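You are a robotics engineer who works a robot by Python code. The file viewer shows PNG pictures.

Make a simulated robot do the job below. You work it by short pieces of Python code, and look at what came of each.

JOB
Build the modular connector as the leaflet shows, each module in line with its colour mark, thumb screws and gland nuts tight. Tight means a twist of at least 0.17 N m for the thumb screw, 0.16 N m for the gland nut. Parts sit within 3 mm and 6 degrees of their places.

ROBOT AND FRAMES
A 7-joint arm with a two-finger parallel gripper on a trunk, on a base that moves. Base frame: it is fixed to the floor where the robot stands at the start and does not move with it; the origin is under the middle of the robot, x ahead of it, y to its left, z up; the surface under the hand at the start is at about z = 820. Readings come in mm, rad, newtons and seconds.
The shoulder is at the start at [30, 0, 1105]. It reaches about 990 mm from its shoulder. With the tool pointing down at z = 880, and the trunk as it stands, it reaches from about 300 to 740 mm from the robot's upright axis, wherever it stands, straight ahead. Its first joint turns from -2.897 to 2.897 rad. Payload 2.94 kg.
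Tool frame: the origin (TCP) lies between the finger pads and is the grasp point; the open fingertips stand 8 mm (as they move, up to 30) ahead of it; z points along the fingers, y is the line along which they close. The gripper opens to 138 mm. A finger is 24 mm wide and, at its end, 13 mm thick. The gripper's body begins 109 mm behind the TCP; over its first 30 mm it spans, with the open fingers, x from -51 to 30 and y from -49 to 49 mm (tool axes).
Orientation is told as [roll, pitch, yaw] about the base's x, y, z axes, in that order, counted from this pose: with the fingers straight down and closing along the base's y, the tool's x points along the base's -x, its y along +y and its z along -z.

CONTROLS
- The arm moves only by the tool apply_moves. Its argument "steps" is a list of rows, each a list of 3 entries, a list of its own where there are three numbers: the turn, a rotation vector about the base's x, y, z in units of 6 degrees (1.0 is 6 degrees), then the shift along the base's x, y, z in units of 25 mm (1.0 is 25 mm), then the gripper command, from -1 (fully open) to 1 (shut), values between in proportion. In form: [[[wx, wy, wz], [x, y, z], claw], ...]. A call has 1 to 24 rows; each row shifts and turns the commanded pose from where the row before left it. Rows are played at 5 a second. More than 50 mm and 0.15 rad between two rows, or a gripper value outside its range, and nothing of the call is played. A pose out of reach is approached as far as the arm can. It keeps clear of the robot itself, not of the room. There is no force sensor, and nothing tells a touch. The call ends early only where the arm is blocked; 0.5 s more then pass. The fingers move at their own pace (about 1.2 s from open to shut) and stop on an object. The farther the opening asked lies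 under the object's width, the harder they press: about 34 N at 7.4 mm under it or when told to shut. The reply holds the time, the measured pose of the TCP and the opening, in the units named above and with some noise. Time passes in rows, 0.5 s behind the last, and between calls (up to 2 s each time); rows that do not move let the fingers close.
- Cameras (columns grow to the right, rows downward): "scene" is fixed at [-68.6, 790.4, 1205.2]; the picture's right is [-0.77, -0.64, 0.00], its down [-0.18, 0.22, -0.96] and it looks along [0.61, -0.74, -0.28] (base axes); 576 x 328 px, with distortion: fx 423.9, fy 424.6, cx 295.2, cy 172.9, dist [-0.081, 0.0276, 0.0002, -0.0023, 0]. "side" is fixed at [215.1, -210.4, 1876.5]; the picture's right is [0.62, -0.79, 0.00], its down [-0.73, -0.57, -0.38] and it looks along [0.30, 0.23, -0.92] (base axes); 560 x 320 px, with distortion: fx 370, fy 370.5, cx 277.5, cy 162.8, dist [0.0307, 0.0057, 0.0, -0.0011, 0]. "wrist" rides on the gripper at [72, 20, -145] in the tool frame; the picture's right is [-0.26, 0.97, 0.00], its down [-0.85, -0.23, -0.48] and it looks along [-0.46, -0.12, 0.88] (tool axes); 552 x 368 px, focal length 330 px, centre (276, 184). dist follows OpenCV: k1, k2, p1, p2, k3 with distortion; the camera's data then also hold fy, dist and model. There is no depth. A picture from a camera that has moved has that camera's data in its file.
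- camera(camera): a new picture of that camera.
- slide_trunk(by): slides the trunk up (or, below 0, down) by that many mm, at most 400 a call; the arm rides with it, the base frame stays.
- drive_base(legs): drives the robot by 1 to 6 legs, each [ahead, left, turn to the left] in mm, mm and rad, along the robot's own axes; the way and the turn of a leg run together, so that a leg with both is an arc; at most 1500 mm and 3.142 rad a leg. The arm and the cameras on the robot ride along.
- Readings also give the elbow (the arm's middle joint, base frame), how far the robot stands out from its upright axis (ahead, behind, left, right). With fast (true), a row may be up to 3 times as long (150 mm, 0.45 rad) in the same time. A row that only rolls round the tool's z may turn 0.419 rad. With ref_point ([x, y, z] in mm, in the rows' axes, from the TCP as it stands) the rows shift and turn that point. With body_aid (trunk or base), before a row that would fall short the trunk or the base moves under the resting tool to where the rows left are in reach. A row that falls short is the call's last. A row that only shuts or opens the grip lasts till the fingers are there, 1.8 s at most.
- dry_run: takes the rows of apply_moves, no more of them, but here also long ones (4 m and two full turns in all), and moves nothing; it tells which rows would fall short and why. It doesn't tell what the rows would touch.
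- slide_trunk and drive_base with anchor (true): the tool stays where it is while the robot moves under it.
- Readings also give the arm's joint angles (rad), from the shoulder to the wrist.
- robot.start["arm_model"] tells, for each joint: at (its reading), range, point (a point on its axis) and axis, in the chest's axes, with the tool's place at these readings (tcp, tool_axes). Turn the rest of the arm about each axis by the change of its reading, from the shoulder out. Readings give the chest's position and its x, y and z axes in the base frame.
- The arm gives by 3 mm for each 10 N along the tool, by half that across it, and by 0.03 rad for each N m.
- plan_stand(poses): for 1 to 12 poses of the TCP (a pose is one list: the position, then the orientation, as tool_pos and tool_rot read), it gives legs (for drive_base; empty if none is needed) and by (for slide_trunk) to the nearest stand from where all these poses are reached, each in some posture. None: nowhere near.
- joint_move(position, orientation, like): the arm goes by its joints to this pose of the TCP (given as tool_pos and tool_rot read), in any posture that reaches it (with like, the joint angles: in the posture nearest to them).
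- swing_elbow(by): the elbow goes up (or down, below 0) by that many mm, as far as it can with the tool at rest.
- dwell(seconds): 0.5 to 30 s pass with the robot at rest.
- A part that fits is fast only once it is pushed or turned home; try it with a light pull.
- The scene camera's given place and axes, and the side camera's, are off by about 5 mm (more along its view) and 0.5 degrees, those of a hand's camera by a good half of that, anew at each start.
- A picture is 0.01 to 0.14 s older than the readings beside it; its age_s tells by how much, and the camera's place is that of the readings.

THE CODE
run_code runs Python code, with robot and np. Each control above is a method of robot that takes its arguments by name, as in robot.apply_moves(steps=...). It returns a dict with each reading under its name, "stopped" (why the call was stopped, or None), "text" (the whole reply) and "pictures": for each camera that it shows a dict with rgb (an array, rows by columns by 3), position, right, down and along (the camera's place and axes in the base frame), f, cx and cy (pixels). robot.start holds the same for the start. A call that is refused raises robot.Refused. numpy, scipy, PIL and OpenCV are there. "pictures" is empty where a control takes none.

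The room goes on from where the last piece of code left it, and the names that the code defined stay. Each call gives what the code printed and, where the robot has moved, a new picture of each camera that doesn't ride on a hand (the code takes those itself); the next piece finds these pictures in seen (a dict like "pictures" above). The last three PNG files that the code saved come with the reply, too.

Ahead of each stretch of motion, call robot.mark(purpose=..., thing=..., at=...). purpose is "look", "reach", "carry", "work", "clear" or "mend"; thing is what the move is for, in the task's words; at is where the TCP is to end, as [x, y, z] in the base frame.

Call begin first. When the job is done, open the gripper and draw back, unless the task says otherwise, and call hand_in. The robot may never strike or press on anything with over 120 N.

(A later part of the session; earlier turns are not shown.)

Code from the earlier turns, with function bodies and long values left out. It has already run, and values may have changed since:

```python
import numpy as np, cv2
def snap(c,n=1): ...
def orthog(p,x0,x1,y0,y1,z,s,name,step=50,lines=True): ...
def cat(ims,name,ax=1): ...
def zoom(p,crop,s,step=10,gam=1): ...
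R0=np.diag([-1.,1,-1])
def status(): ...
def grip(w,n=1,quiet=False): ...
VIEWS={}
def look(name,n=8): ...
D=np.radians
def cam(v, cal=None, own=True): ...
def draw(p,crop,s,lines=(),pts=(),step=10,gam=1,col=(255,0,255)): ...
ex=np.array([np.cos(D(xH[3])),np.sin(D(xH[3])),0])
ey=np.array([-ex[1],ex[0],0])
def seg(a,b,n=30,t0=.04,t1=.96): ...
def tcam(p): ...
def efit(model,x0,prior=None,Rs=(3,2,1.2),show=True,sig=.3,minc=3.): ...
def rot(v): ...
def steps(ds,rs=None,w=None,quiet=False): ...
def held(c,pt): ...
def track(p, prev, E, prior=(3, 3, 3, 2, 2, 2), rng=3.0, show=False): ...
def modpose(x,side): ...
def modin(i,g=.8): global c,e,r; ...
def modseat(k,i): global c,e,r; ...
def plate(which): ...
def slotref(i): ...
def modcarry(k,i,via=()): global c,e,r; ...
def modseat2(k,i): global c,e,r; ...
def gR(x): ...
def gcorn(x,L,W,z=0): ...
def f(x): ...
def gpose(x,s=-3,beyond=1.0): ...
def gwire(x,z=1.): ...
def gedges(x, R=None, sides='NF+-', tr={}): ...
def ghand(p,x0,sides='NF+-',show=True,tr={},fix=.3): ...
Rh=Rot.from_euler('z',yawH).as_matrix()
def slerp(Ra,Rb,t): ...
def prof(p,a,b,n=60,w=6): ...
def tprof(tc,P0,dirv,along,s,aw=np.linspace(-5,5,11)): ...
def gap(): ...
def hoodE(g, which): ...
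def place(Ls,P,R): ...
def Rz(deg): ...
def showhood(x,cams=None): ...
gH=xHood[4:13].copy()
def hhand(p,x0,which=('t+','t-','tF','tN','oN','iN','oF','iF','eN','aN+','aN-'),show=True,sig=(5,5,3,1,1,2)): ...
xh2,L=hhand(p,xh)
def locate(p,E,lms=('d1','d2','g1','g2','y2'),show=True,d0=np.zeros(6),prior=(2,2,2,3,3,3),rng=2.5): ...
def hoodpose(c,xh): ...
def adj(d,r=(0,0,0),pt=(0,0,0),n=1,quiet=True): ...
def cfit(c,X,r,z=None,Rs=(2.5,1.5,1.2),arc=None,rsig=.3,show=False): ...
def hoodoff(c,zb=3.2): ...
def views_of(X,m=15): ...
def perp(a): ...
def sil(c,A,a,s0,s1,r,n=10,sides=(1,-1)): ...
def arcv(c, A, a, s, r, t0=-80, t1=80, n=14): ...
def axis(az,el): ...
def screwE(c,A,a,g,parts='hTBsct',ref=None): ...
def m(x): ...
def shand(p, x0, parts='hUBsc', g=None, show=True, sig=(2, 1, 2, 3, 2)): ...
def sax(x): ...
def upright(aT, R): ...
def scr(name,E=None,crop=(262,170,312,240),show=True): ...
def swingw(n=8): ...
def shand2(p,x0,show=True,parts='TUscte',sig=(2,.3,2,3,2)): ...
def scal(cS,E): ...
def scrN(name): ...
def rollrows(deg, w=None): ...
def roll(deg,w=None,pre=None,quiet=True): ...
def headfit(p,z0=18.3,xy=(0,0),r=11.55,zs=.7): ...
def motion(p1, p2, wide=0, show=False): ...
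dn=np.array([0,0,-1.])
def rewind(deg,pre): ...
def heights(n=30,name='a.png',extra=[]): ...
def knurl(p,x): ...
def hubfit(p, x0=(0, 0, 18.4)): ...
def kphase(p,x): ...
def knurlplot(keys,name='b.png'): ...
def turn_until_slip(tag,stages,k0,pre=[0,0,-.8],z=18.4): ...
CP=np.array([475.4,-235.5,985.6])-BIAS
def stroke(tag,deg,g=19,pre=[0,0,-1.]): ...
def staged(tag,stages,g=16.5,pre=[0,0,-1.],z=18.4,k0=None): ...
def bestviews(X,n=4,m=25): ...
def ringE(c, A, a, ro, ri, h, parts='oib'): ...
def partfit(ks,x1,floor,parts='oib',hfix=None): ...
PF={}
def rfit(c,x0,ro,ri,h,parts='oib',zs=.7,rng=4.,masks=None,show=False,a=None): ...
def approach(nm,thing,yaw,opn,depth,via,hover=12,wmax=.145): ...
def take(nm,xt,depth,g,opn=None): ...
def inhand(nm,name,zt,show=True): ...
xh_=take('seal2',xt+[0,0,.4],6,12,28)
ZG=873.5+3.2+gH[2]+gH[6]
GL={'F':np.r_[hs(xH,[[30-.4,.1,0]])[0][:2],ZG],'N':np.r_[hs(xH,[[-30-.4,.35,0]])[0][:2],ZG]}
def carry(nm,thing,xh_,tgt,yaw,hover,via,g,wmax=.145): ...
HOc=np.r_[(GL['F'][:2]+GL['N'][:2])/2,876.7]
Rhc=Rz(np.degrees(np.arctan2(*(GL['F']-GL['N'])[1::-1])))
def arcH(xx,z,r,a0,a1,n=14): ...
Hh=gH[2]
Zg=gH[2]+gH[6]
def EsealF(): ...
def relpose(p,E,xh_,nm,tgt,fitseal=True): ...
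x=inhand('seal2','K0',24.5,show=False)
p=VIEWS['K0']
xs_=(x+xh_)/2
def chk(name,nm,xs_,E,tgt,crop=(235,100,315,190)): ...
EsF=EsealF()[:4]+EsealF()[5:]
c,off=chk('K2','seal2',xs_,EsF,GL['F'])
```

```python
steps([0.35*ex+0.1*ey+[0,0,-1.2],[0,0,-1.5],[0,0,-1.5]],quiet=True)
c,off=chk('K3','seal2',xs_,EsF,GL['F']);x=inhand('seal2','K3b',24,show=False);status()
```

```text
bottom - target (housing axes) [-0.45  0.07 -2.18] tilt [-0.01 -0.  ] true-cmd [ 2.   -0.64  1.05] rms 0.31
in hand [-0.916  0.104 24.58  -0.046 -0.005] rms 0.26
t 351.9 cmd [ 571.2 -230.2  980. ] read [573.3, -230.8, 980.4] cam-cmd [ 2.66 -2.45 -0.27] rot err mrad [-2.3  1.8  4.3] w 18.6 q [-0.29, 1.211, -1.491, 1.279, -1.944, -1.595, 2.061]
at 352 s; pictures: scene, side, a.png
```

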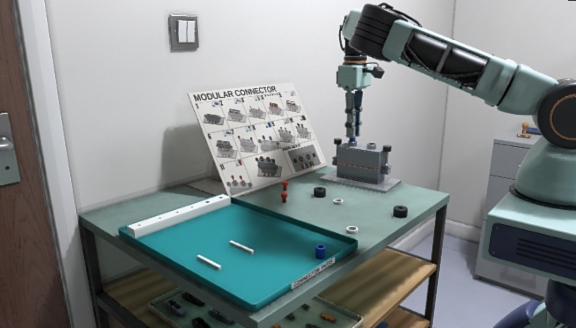

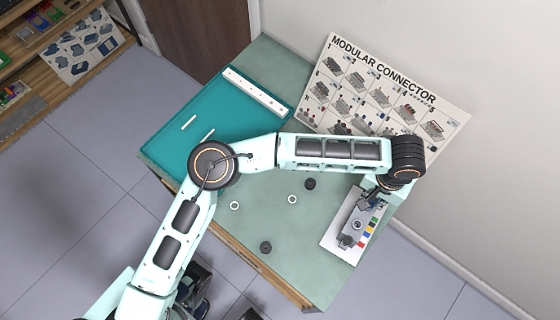

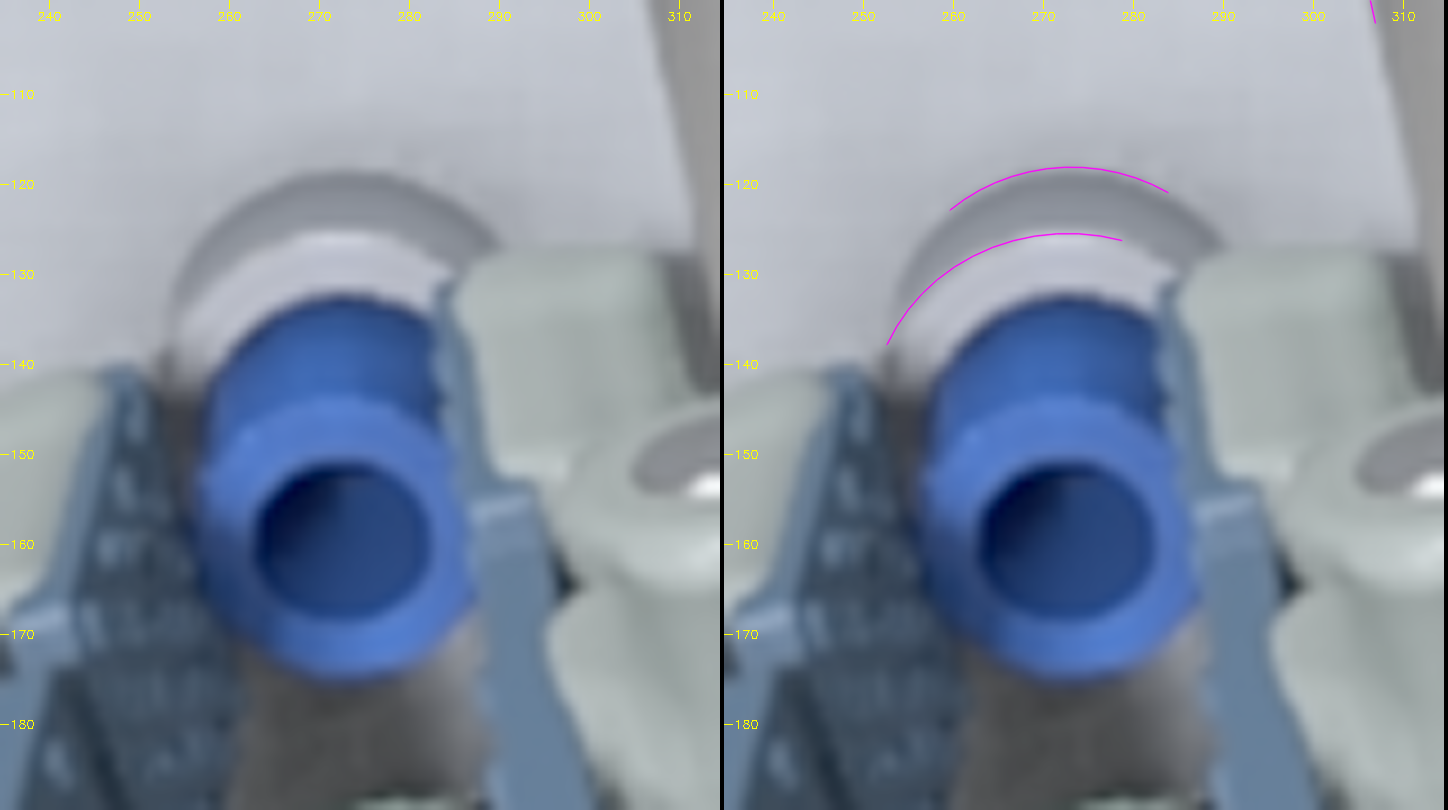

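```python
robot.mark(purpose='work',thing='seal',at=[float(v) for v in CP+[0,0,-13]])
steps([0.3*ex+[0,0,-3.5],[0,0,-4],[0,0,-3],[0,0,-2.5]],quiet=True)
c,off=chk('K4','seal2',xs_,EsF,GL['F']);status()
p=VIEWS['K4'];tc=tcam(p);print(cfit(tc,[-.6,.2,23.7],5.25),cfit(tcam(VIEWS['K2']),[-.6,.2,23.7],5.25))
print('fingertips above gland',c['tp'][2]-31-ZG)
```

```text
bottom - target (housing axes) [ -0.63   0.02 -10.13] tilt [-0.01  -0.004] true-cmd [ 1.48 -0.58  6.1 ] rms 0.35
t 352.8 cmd [ 571.5 -230.2  967. ] read [574.1, -232.5, 972.0] cam-cmd [ 2.01 -2.16  4.25] rot err mrad [-5.6  0.8  4.1] w 18.6 q [-0.291, 1.222, -1.484, 1.286, -1.937, -1.58, 2.058]
(array([-0.77308763,  0.31460293, 23.7       ]), 5.295058059080737) (array([-0.76497186,  0.32296558, 23.7       ]), 5.301217857706291)
fingertips above gland 3.692906171499885
at 353 s; pictures: scene, side, a.png
```

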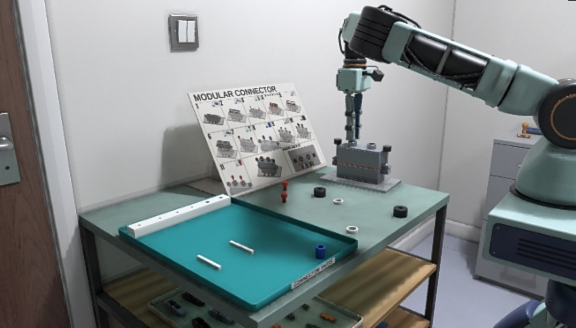

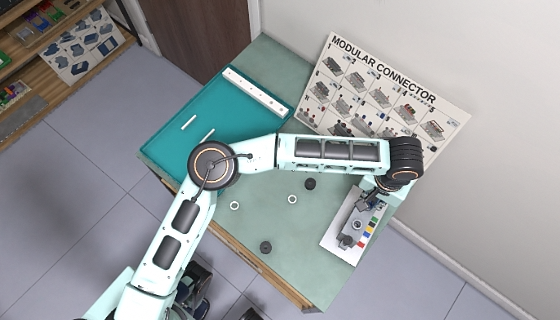

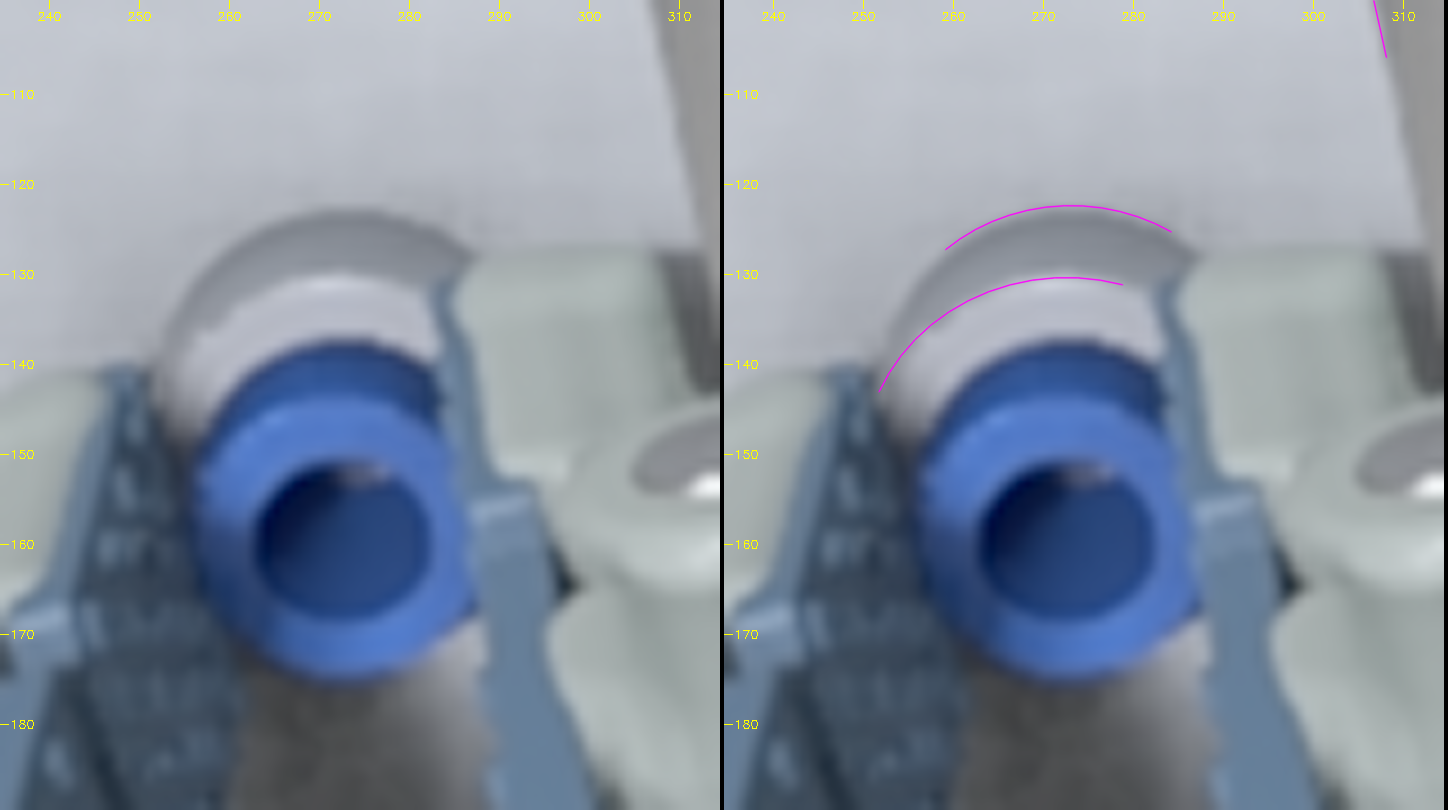

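```python
ims=[]
tc=tcam(VIEWS['H2']);xx=xh2
Rr=rot(xx[3:6])@R0
def gl(z,r,x0=-30): return arcH(x0,Zg-z,r,0,360,48)@Rr.T+xx[:3]
for k in ('H1','H2'):
    tc=tcam(VIEWS[k])
    ims.append(draw(tc,(225,118,295,188),9,lines=[gl(0,9.1),gl(10,9.1)[-12:],gl(10,9.1)[:12],gl(14.2,9.1)[-12:],gl(14.2,9.1)[:12]],gam=.7))
ims.append(zoom(VIEWS['H1'],(225,118,295,188),9,gam=.7))
cat(ims,'a.png')
c0=track(VIEWS['K0'],None,EsealF(),prior=(3,3,2,4,4,4))
cat([zoom(VIEWS['K0'],(205,0,275,70),12,gam=.7),zoom(VIEWS['H0'],(220,60,290,130),12,gam=.7)],'b.png')
```

```text
at 353 s; pictures: a.png, b.png
```

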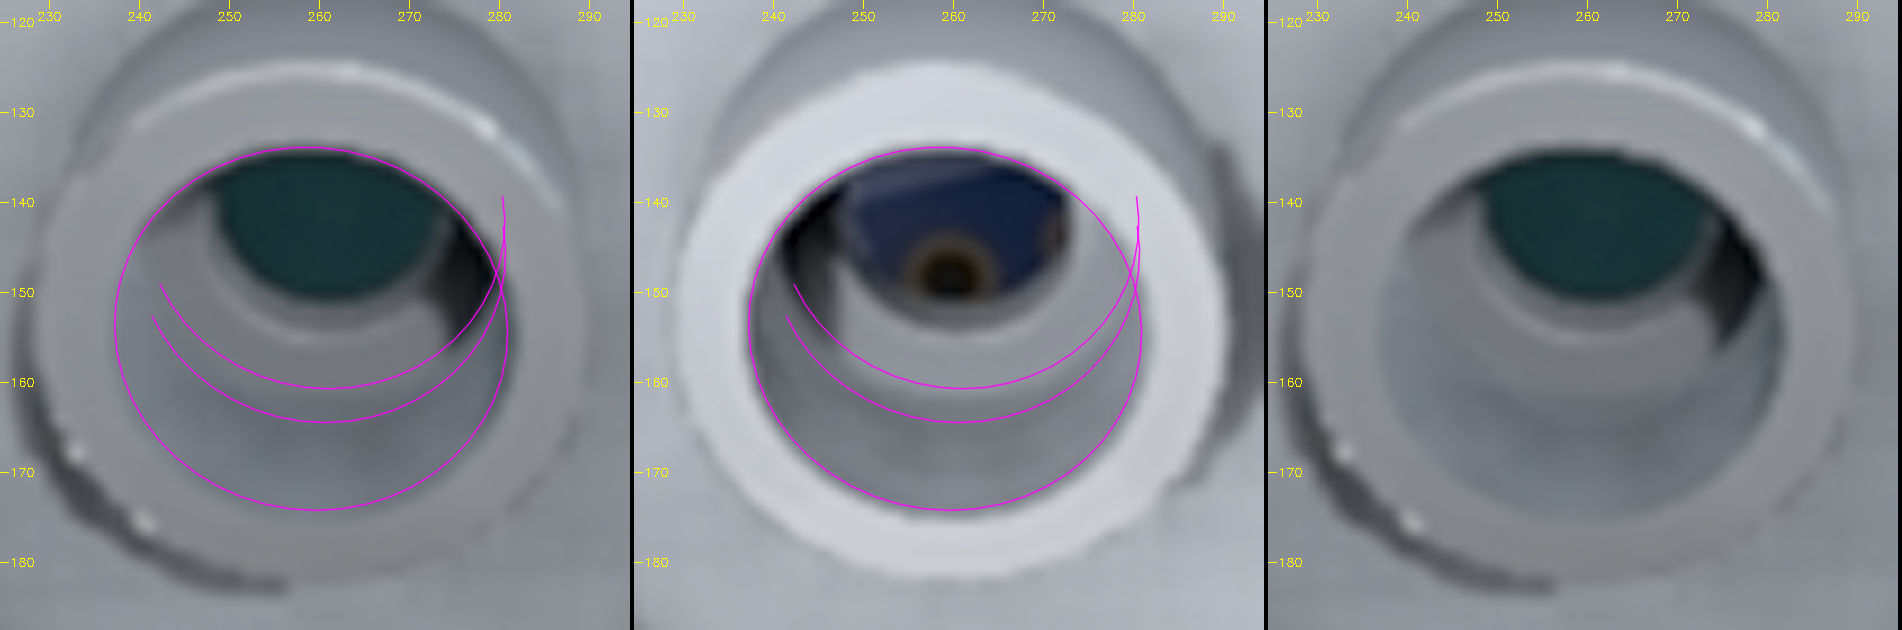

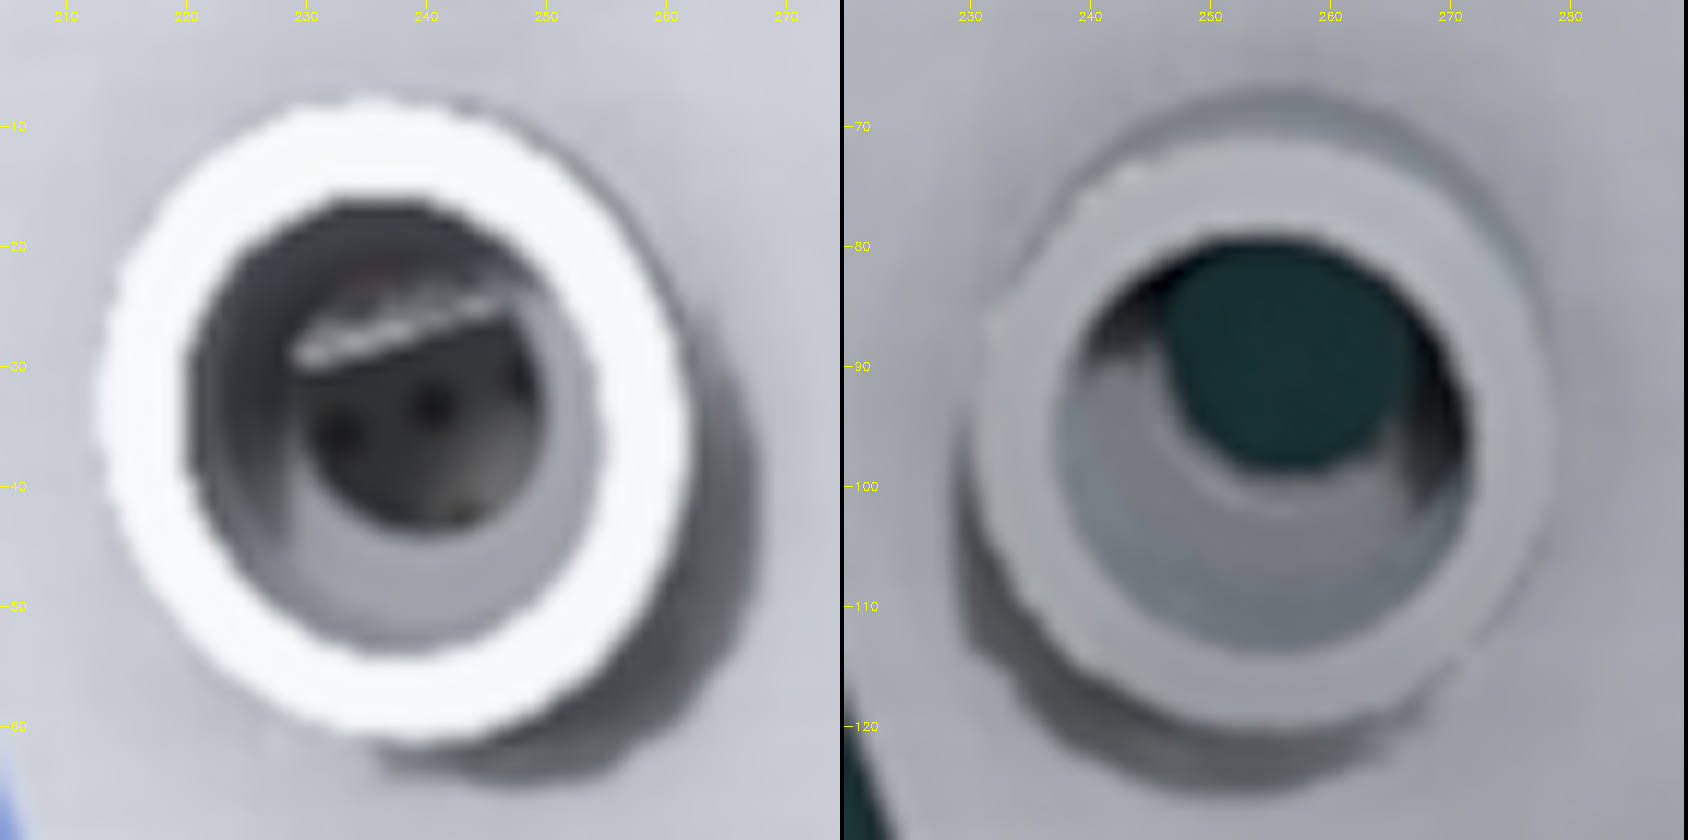

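```python
steps([[0,0,-1.5],[0,0,-2],[0,0,-1.5]],w=6,quiet=True)
c,off=chk('K5','seal2',xs_,EsF,GL['F']);status()
p=VIEWS['K5'];tc=tcam(p);print(cfit(tc,[-.6,.2,23.7],5.25))
print('fingertips above gland',c['tp'][2]-31-ZG)
```

```text
bottom - target (housing axes) [ -0.47   0.13 -10.24] tilt [-0.002 -0.001] true-cmd [ 1.29 -0.64 10.99] rms 0.39
t 353.7 cmd [ 571.5 -230.2  962. ] read [573.8, -232.4, 971.9] cam-cmd [ 1.66 -1.86 10.09] rot err mrad [-1.4 -7.2  4.1] w 18.6 q [-0.291, 1.222, -1.482, 1.293, -1.932, -1.574, 2.054]
(array([-0.84243136,  0.25201078, 23.7       ]), 5.319578074628999)
fingertips above gland 3.587176908818037
at 354 s; pictures: scene, side, a.png
```

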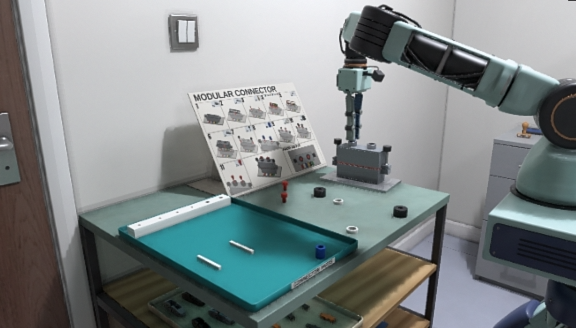

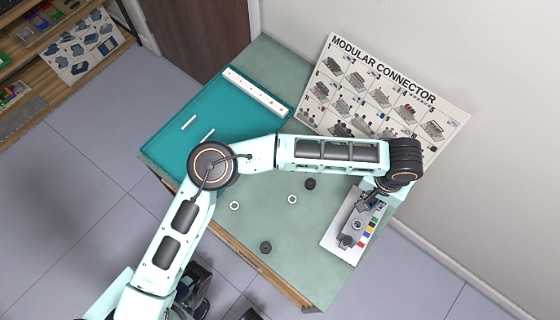

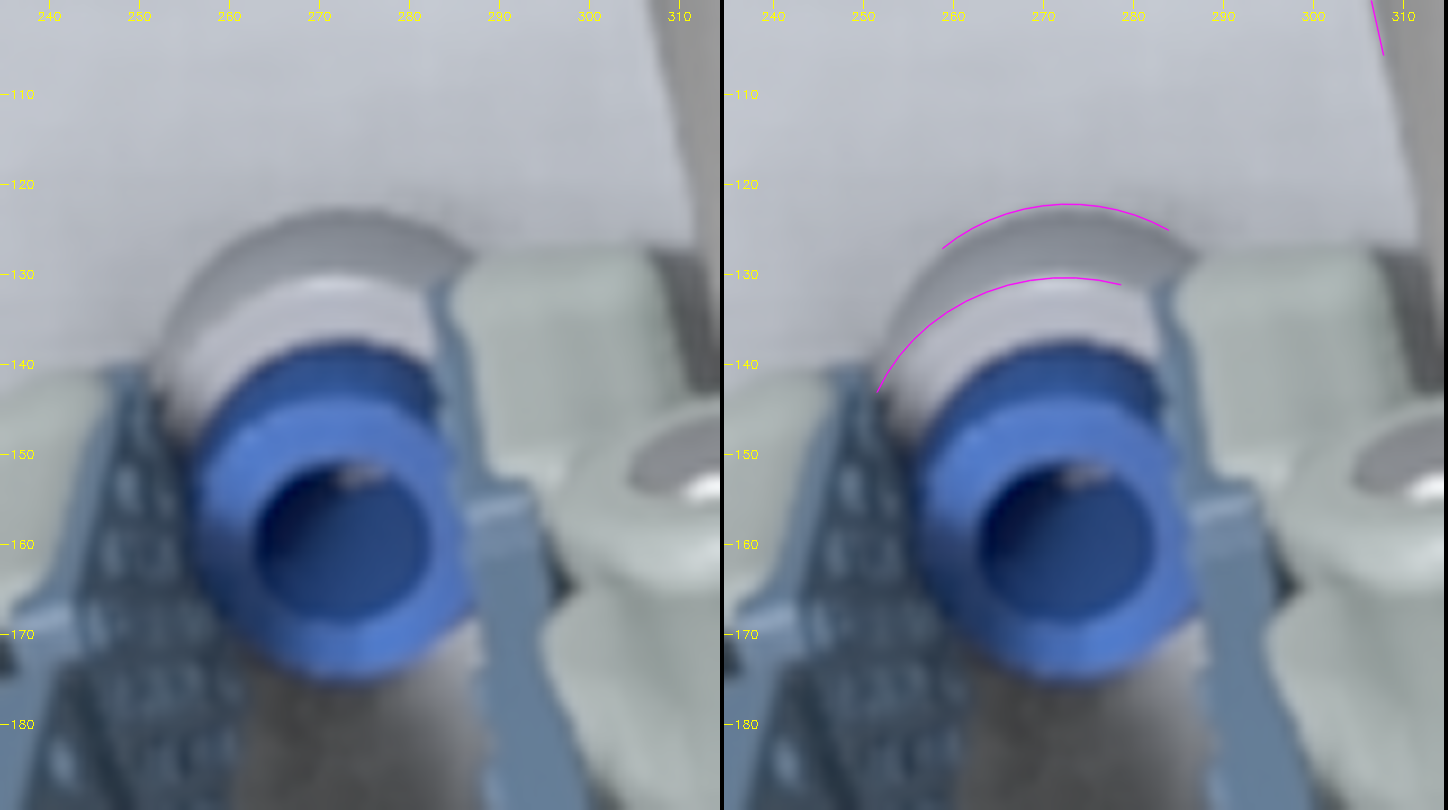

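```python
steps([[0,0,-2],[0,0,-2]],quiet=True)
c,off=chk('K6','seal2',xs_,EsF,GL['F']);status()
p=VIEWS['K6'];tc=tcam(p);print(cfit(tc,[-.6,.2,23.7],5.25))
motion(VIEWS['K5'],p)
VIEWS['Sn']=snap('scene',20)
cat([zoom(p,(235,100,315,190),8,gam=.7),zoom(VIEWS['Sn'],(338,122,372,156),20)],'a.png')
```

```text
bottom - target (housing axes) [ -0.41   0.3  -10.33] tilt [ 0.002 -0.004] true-cmd [ 1.14 -0.35 14.9 ] rms 0.37
t 354.3 cmd [ 571.5 -230.2  958. ] read [573.7, -232.3, 971.7] cam-cmd [ 1.44 -2.53 15.02] rot err mrad [ -3.3 -11.2   4. ] w 18.6 q [-0.293, 1.222, -1.48, 1.297, -1.93, -1.573, 2.053]
(array([-0.87081972,  0.29055361, 23.7       ]), 5.304458143718042)
moved [-0.08  0.2  -0.15] mm, turned [-0.33 -2.35  0.68] mrad (base axes); n 6000 rms 0.96  twist ~ -0.023 Nm
at 354 s; pictures: scene, side, a.png
```

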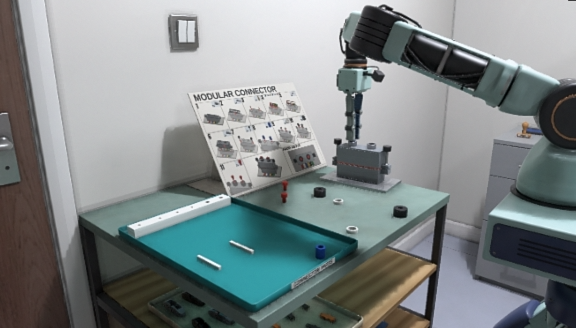

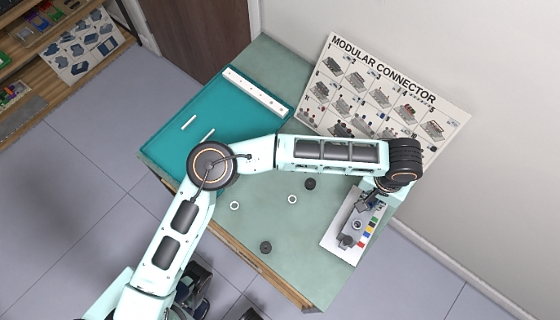

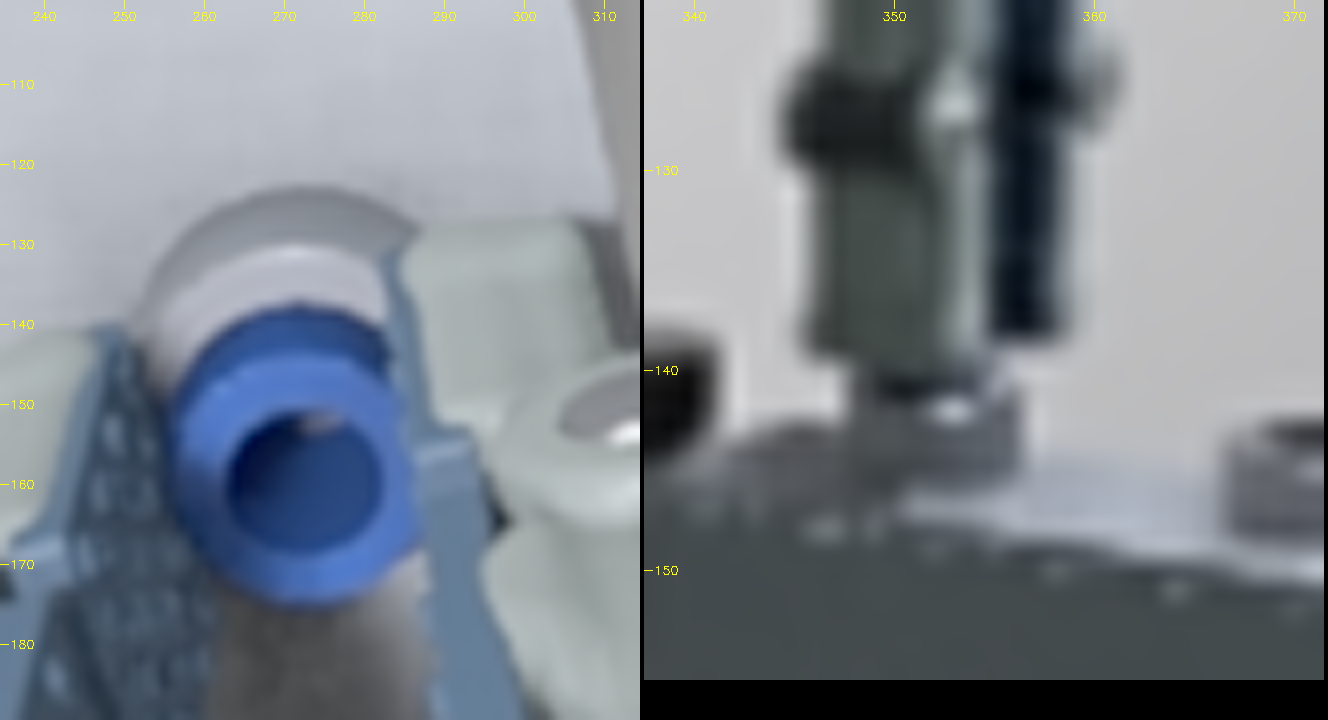

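```python
steps([[0,0,6],[0,0,6],[0,0,4.5]],quiet=True)
c,off=chk('K7','seal2',xs_,EsF,GL['F']);status()
p=VIEWS['K7'];tc=tcam(p);print(cfit(tc,[-.6,.2,23.7],5.25))
motion(VIEWS['K4'],p)
```

```text
bottom - target (housing axes) [ -0.44   0.44 -10.34] tilt [-0.011  0.004] true-cmd [ 1.72 -0.52 -1.61] rms 0.33
t 355.1 cmd [ 571.5 -230.2  974.5] read [574.3, -232.4, 971.9] cam-cmd [ 1.12 -1.31 -2.77] rot err mrad [3.9 3.3 2.6] w 18.6 q [-0.288, 1.216, -1.478, 1.285, -1.941, -1.585, 2.059]
(array([-0.88696958,  0.24638642, 23.7       ]), 5.323304906719954)
moved [ 0.18  0.01 -0.18] mm, turned [ 7.55  1.25 -1.96] mrad (base axes); n 6000 rms 1.05  twist ~ 0.065 Nm
at 355 s; pictures: scene, side, a.png
```

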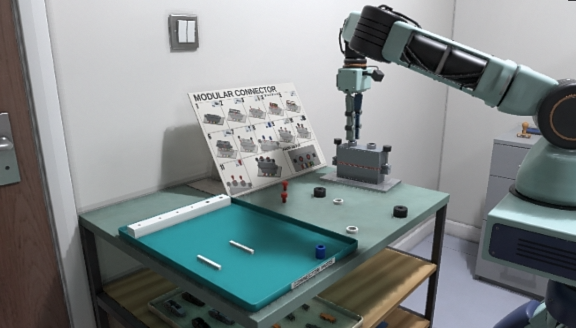

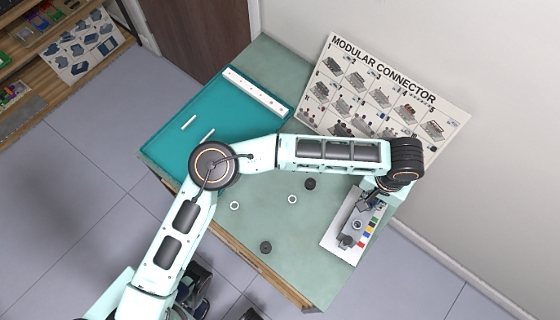

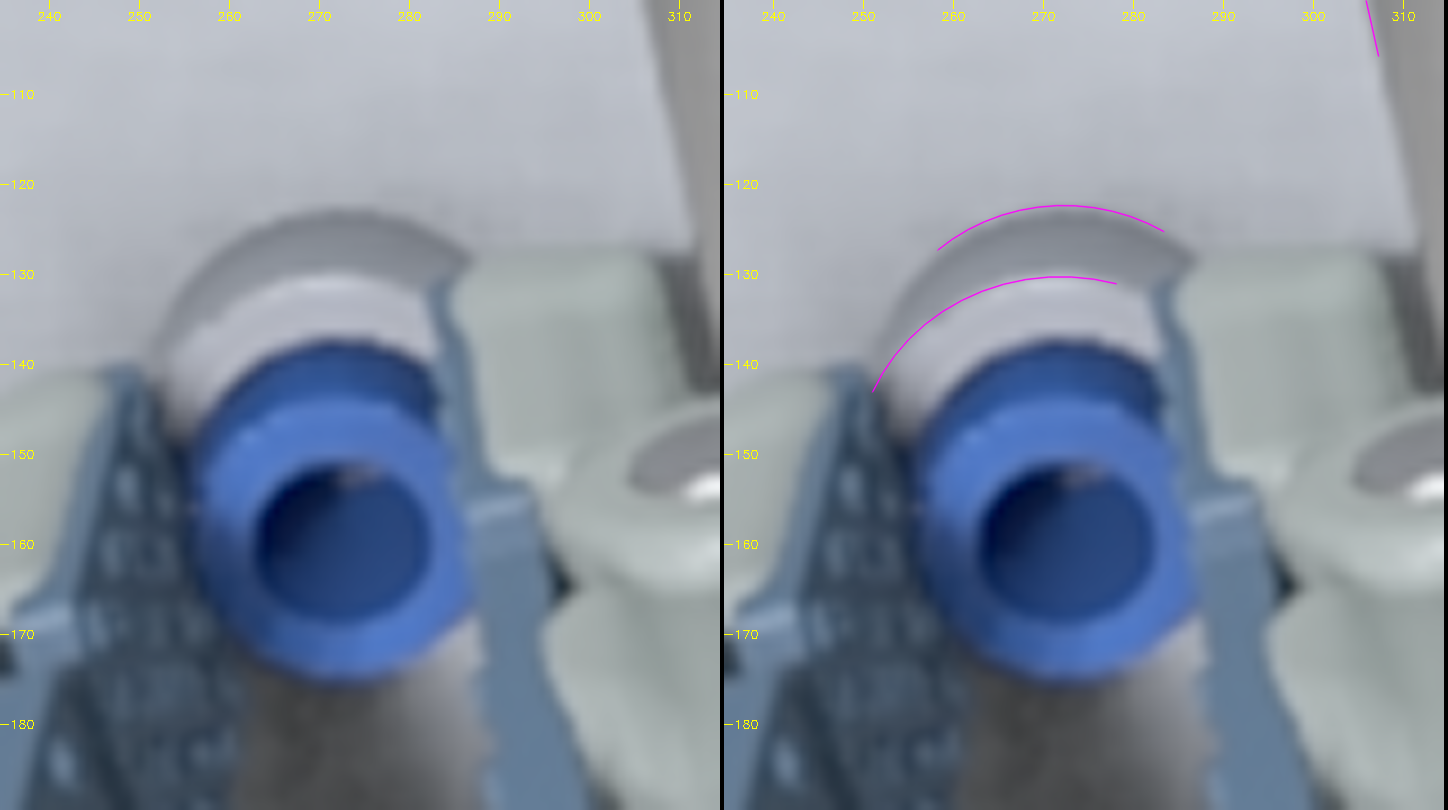

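```python
steps([[0,0,2]],quiet=True)
p=look('K8');status();motion(VIEWS['K7'],p)
cat([zoom(p,(235,100,315,190),8,gam=.7)],'a.png')
```

```text
t 355.7 cmd [ 571.5 -230.2  976.5] read [574.1, -232.3, 974.2] cam-cmd [ 2.8  -2.68 -3.15] rot err mrad [6.  4.2 2.9] w 18.6 q [-0.284, 1.215, -1.478, 1.279, -1.944, -1.59, 2.061]
moved [ 0.02 -0.12  2.08] mm, turned [ 2.16  1.36 -0.23] mrad (base axes); n 6000 rms 1.16  twist ~ 0.008 Nm
at 356 s; pictures: scene, side, a.png
```

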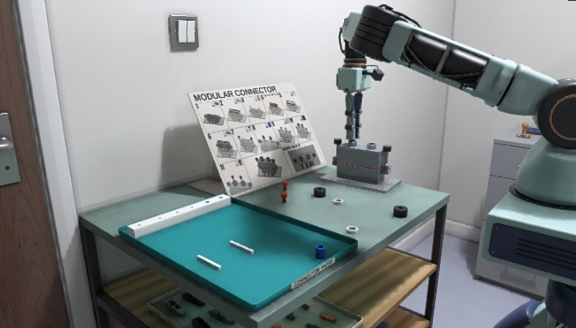

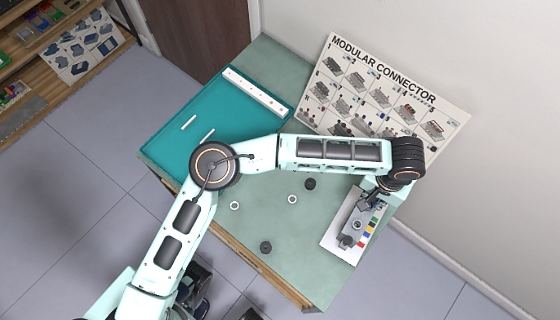

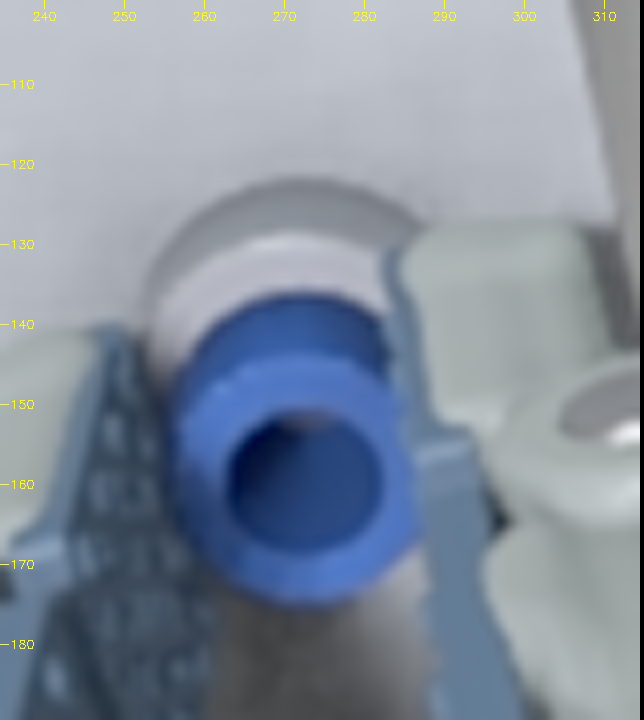

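```python
steps([[0,0,-3],[0,0,-3]],quiet=True)
p0=look('K9');status()
grip(30,quiet=True)
p1=look('K10');status();motion(p0,p1)
tc=tcam(p1);print(cfit(tc,[-.6,.2,23.7],5.25))
VIEWS['Sn']=snap('scene',20)
cat([zoom(p0,(235,100,315,190),7,gam=.7),zoom(p1,(235,100,315,190),7,gam=.7),zoom(VIEWS['Sn'],(338,122,372,156),18)],'a.png')
```

```text
t 356.2 cmd [ 571.5 -230.2  970.5] read [573.6, -232.0, 972.3] cam-cmd [ 2.99 -2.78  0.63] rot err mrad [2.7 0.9 4.1] w 18.6 q [-0.288, 1.216, -1.477, 1.29, -1.939, -1.581, 2.056]
t 356.9 cmd [ 571.5 -230.2  970.5] read [574.2, -231.5, 969.5] cam-cmd [ 3.69 -2.28 -1.01] rot err mrad [5.  1.  4.9] w 30.1 q [-0.288, 1.218, -1.473, 1.292, -1.937, -1.578, 2.054]
moved [ 0.7   0.34 -2.51] mm, turned [1.75 0.36 0.7 ] mrad (base axes); n 6000 rms 1.15  twist ~ -0.023 Nm
(array([-0.97519369, -0.15598327, 23.7       ]), 5.3724739170106)
at 357 s; pictures: scene, side, a.png
```

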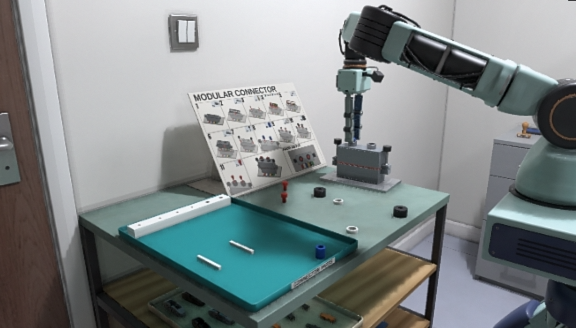

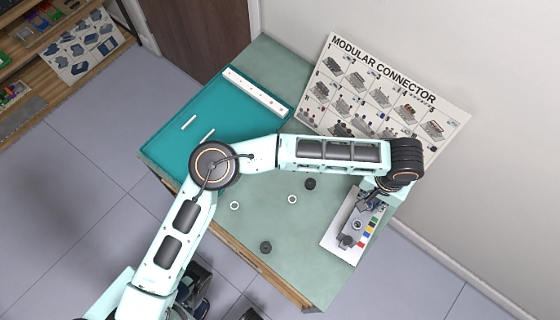

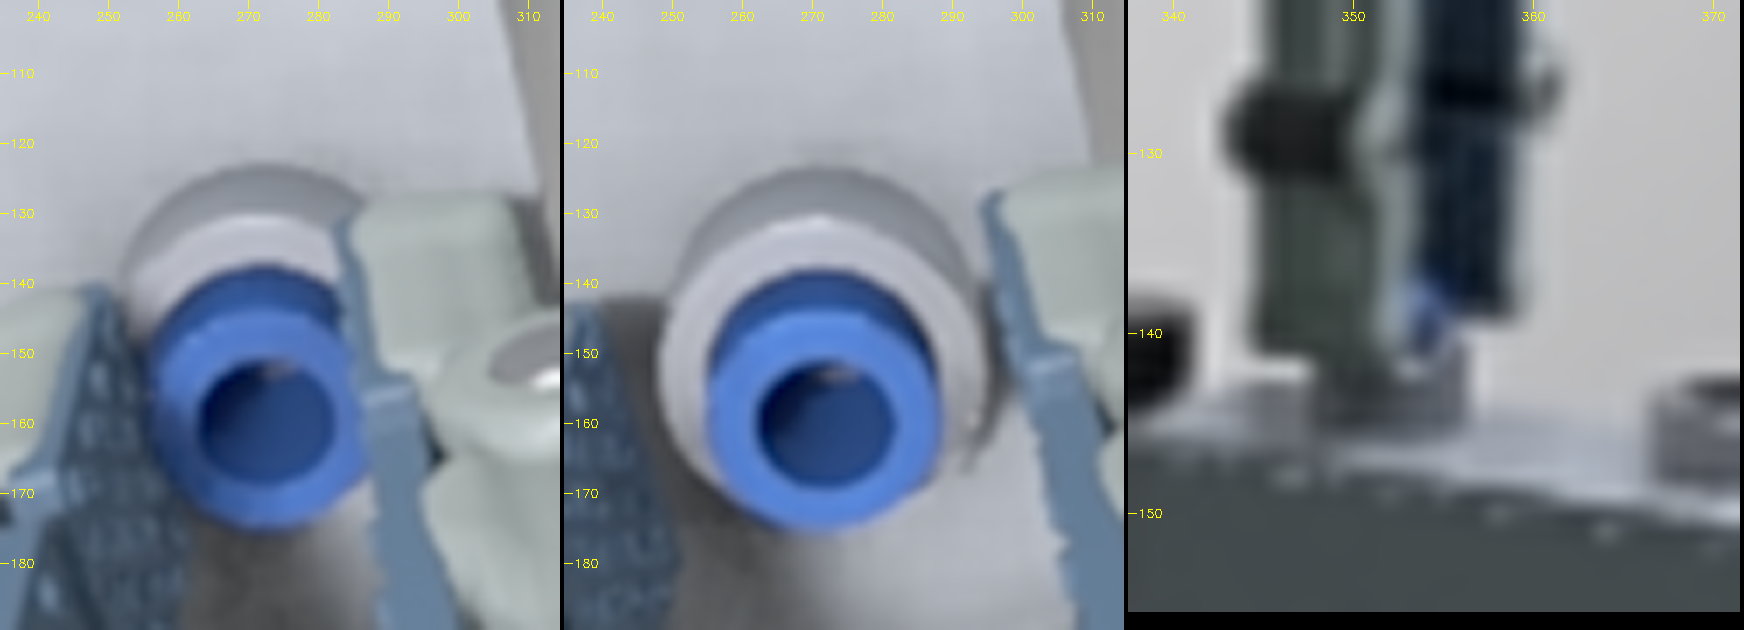

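```python
VIEWS['Dn']=snap('side',8)
cat([orthog(cam('W0'),290,430,110,290,839,4.5,None,step=20),orthog(cam('Ayellow'),290,430,110,290,839,4.5,None,step=20)],'a.png')
cD=cam('Dn');L=[]
for nm,f in PF.items(): L+=ringE(cD,f[:3],dn,f[3],f[4],f[5],'o')
cat([draw(cD,(170,120,340,270),7,lines=L)],'b.png')
```

```text
at 357 s; pictures: a.png, b.png
```

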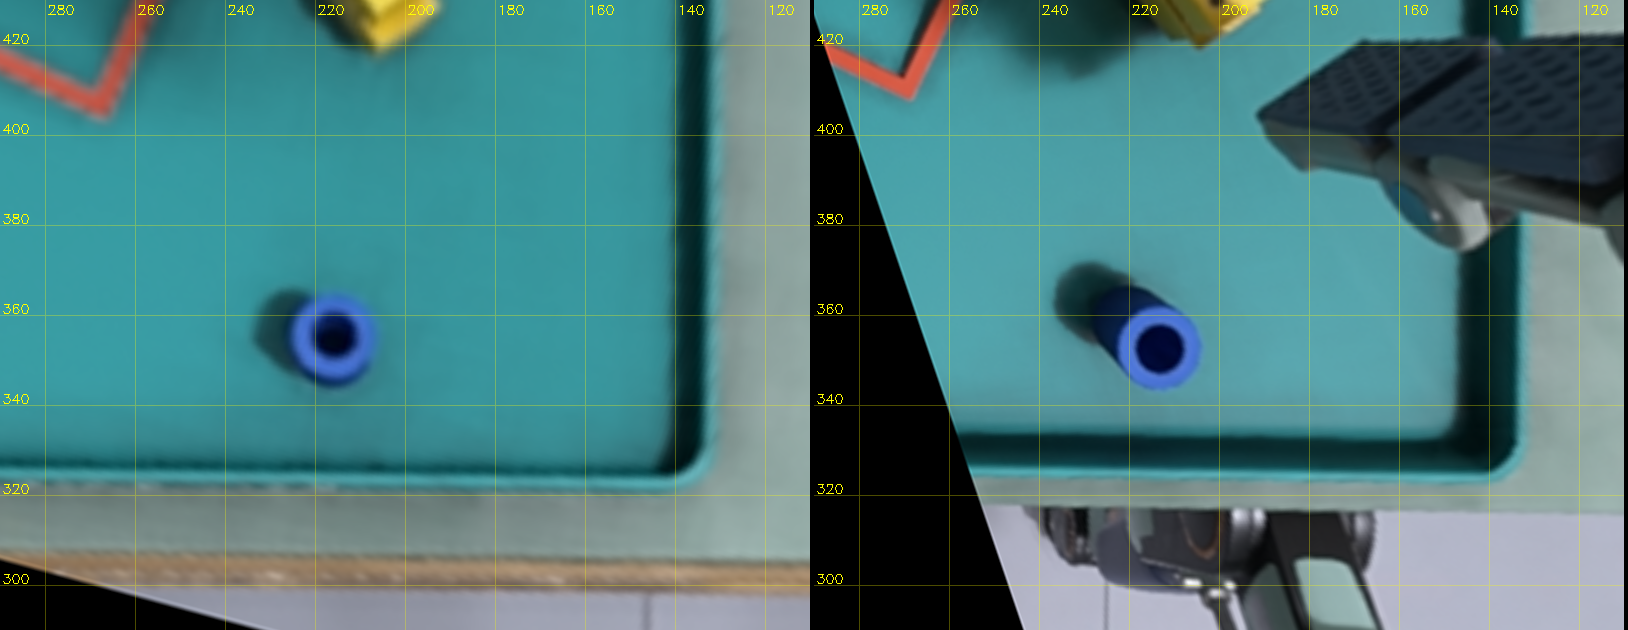

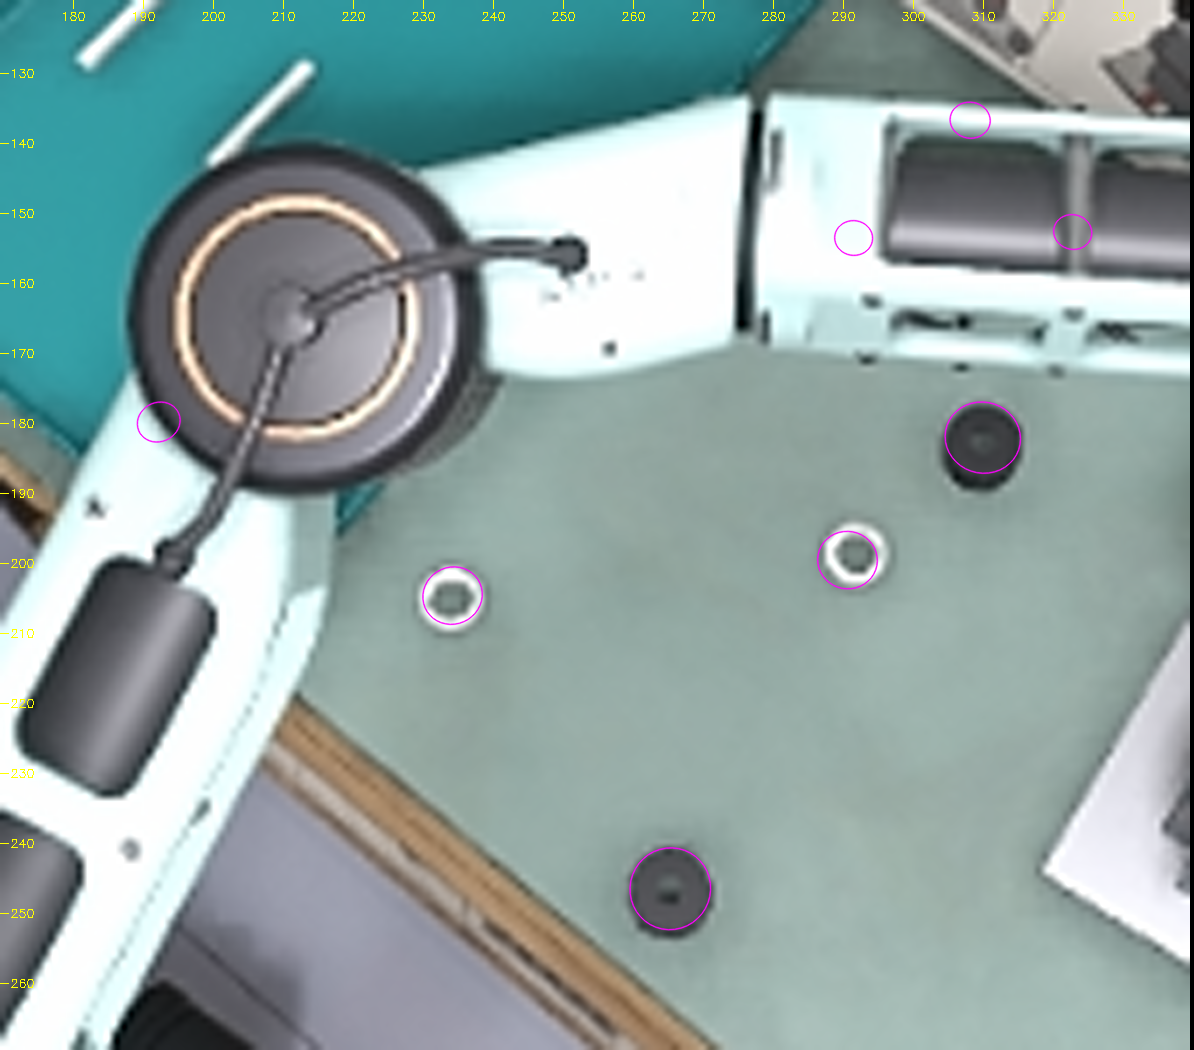

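```python
PF['wash2'][:2]=[493,-48.5]
BIAS=np.array([2.4,-1.6,-1.0])
xt=approach('seal1','seal',25,30,6.5,[(CP+[0,0,26],.0),([470,-20,975],.6)])
```

```text
t 360.4 cmd [352.3 216.5 889.8] read [356.6, 215.1, 889.3] cam-cmd [ 5.44 -2.45 -0.89] rot err mrad [ 1.2 -0.4  6.9] w 30.1 q [-1.649, 1.292, -1.564, 2.089, -1.81, -1.428, 2.279]
x [354.19 215.01 846.68] n 98 rms 0.27 bad edges []
in tool [ 1.84  1.16 42.34]
at 360 s; pictures: scene, side, a.png
```

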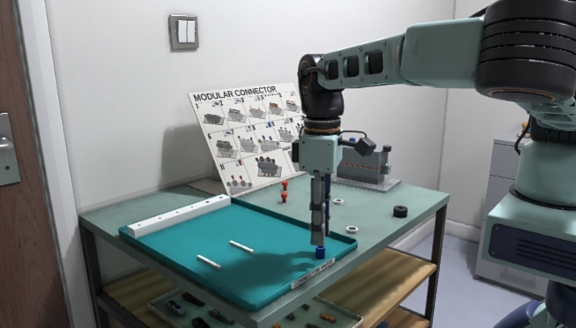

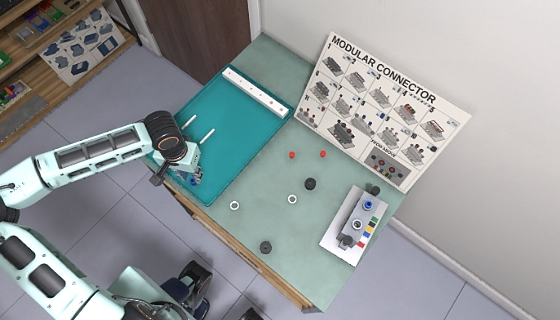

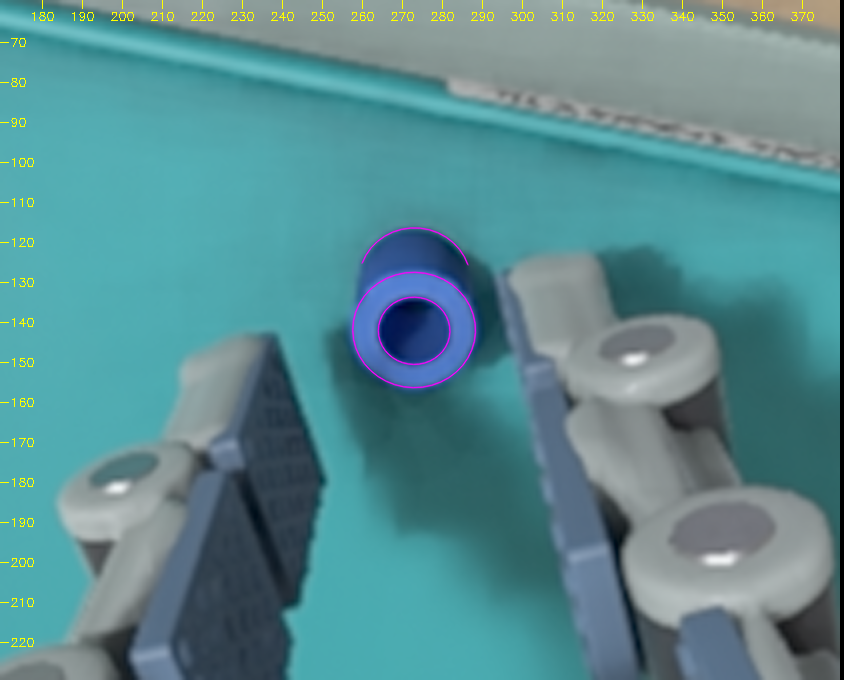

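```python
xh_=take('seal1',xt+[-.3,0,.4],5.7,10,28)
xs_=xh_.copy();xs_[3:]=0
bT=carry('seal1','seal',xs_,GL['N'],5.7,5,[(CP+[8,-10,60],.2),([470,-110,985],.8)],10)
def EsealN(): return place([seg([-66,25.15,Hh],[-45,25.15,Hh],12),seg([-66,-25.15,Hh],[-38,-25.15,Hh],14),seg([-66.1,-25,Hh],[-66.1,-10,Hh],8),seg([-66.1,10,Hh],[-66.1,25,Hh],8),arcH(-30,Zg,12.94,150,230),arcH(-30,Hh,12.94,135,205),seg([35,-25.15,Hh],[66,-25.15,Hh],10)],HOc,Rhc)
p=look('L0');x=inhand('seal1','L0',25,show=False);p=VIEWS['L0']
c,off=relpose(p,EsealN()[:6],x,'seal1',GL['N']);print([round(float(np.median(r)),2) for r in efit.res if len(r)],c['d'].round(1))
cat([draw(c,(170,0,380,260),4,lines=EsealN(),gam=.7),zoom(p,(235,100,315,190),9,gam=.7)],'a.png')
```

```text
t 362.3 cmd [350.4 216.9 872.4] read [353.8, 214.3, 870.8] cam-cmd [ 2.21 -1.73 -2.45] rot err mrad [1.8 2.5 7.3] w 18.1 q [-1.651, 1.321, -1.531, 2.101, -1.766, -1.414, 2.271]
in hand [-0.395  0.082 25.16  -0.012 -0.01 ] rms 0.47
t 365.8 cmd [ 511.2 -235.1  990.8] read [516.0, -236.7, 991.9] cam-cmd [ 4.38 -1.7   0.22] rot err mrad [-1.5  1.1  7.6] w 18.1 q [-0.372, 1.127, -1.518, 1.511, -2.018, -1.55, 1.915]
in hand [ 0.243  0.148 23.621 -0.006 -0.028] rms 0.32
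bottom - target (housing axes) [0.24 0.12 8.87] tilt [ 0.005 -0.028] true-cmd [ 3.16 -0.87  1.33] rms 0.27
[-0.13, 0.06, 0.18, 0.17, 0.07, 0.17] [-1.2  0.8  1.1  1.1  0.9 -2.4]
at 366 s; pictures: scene, side, a.png
```

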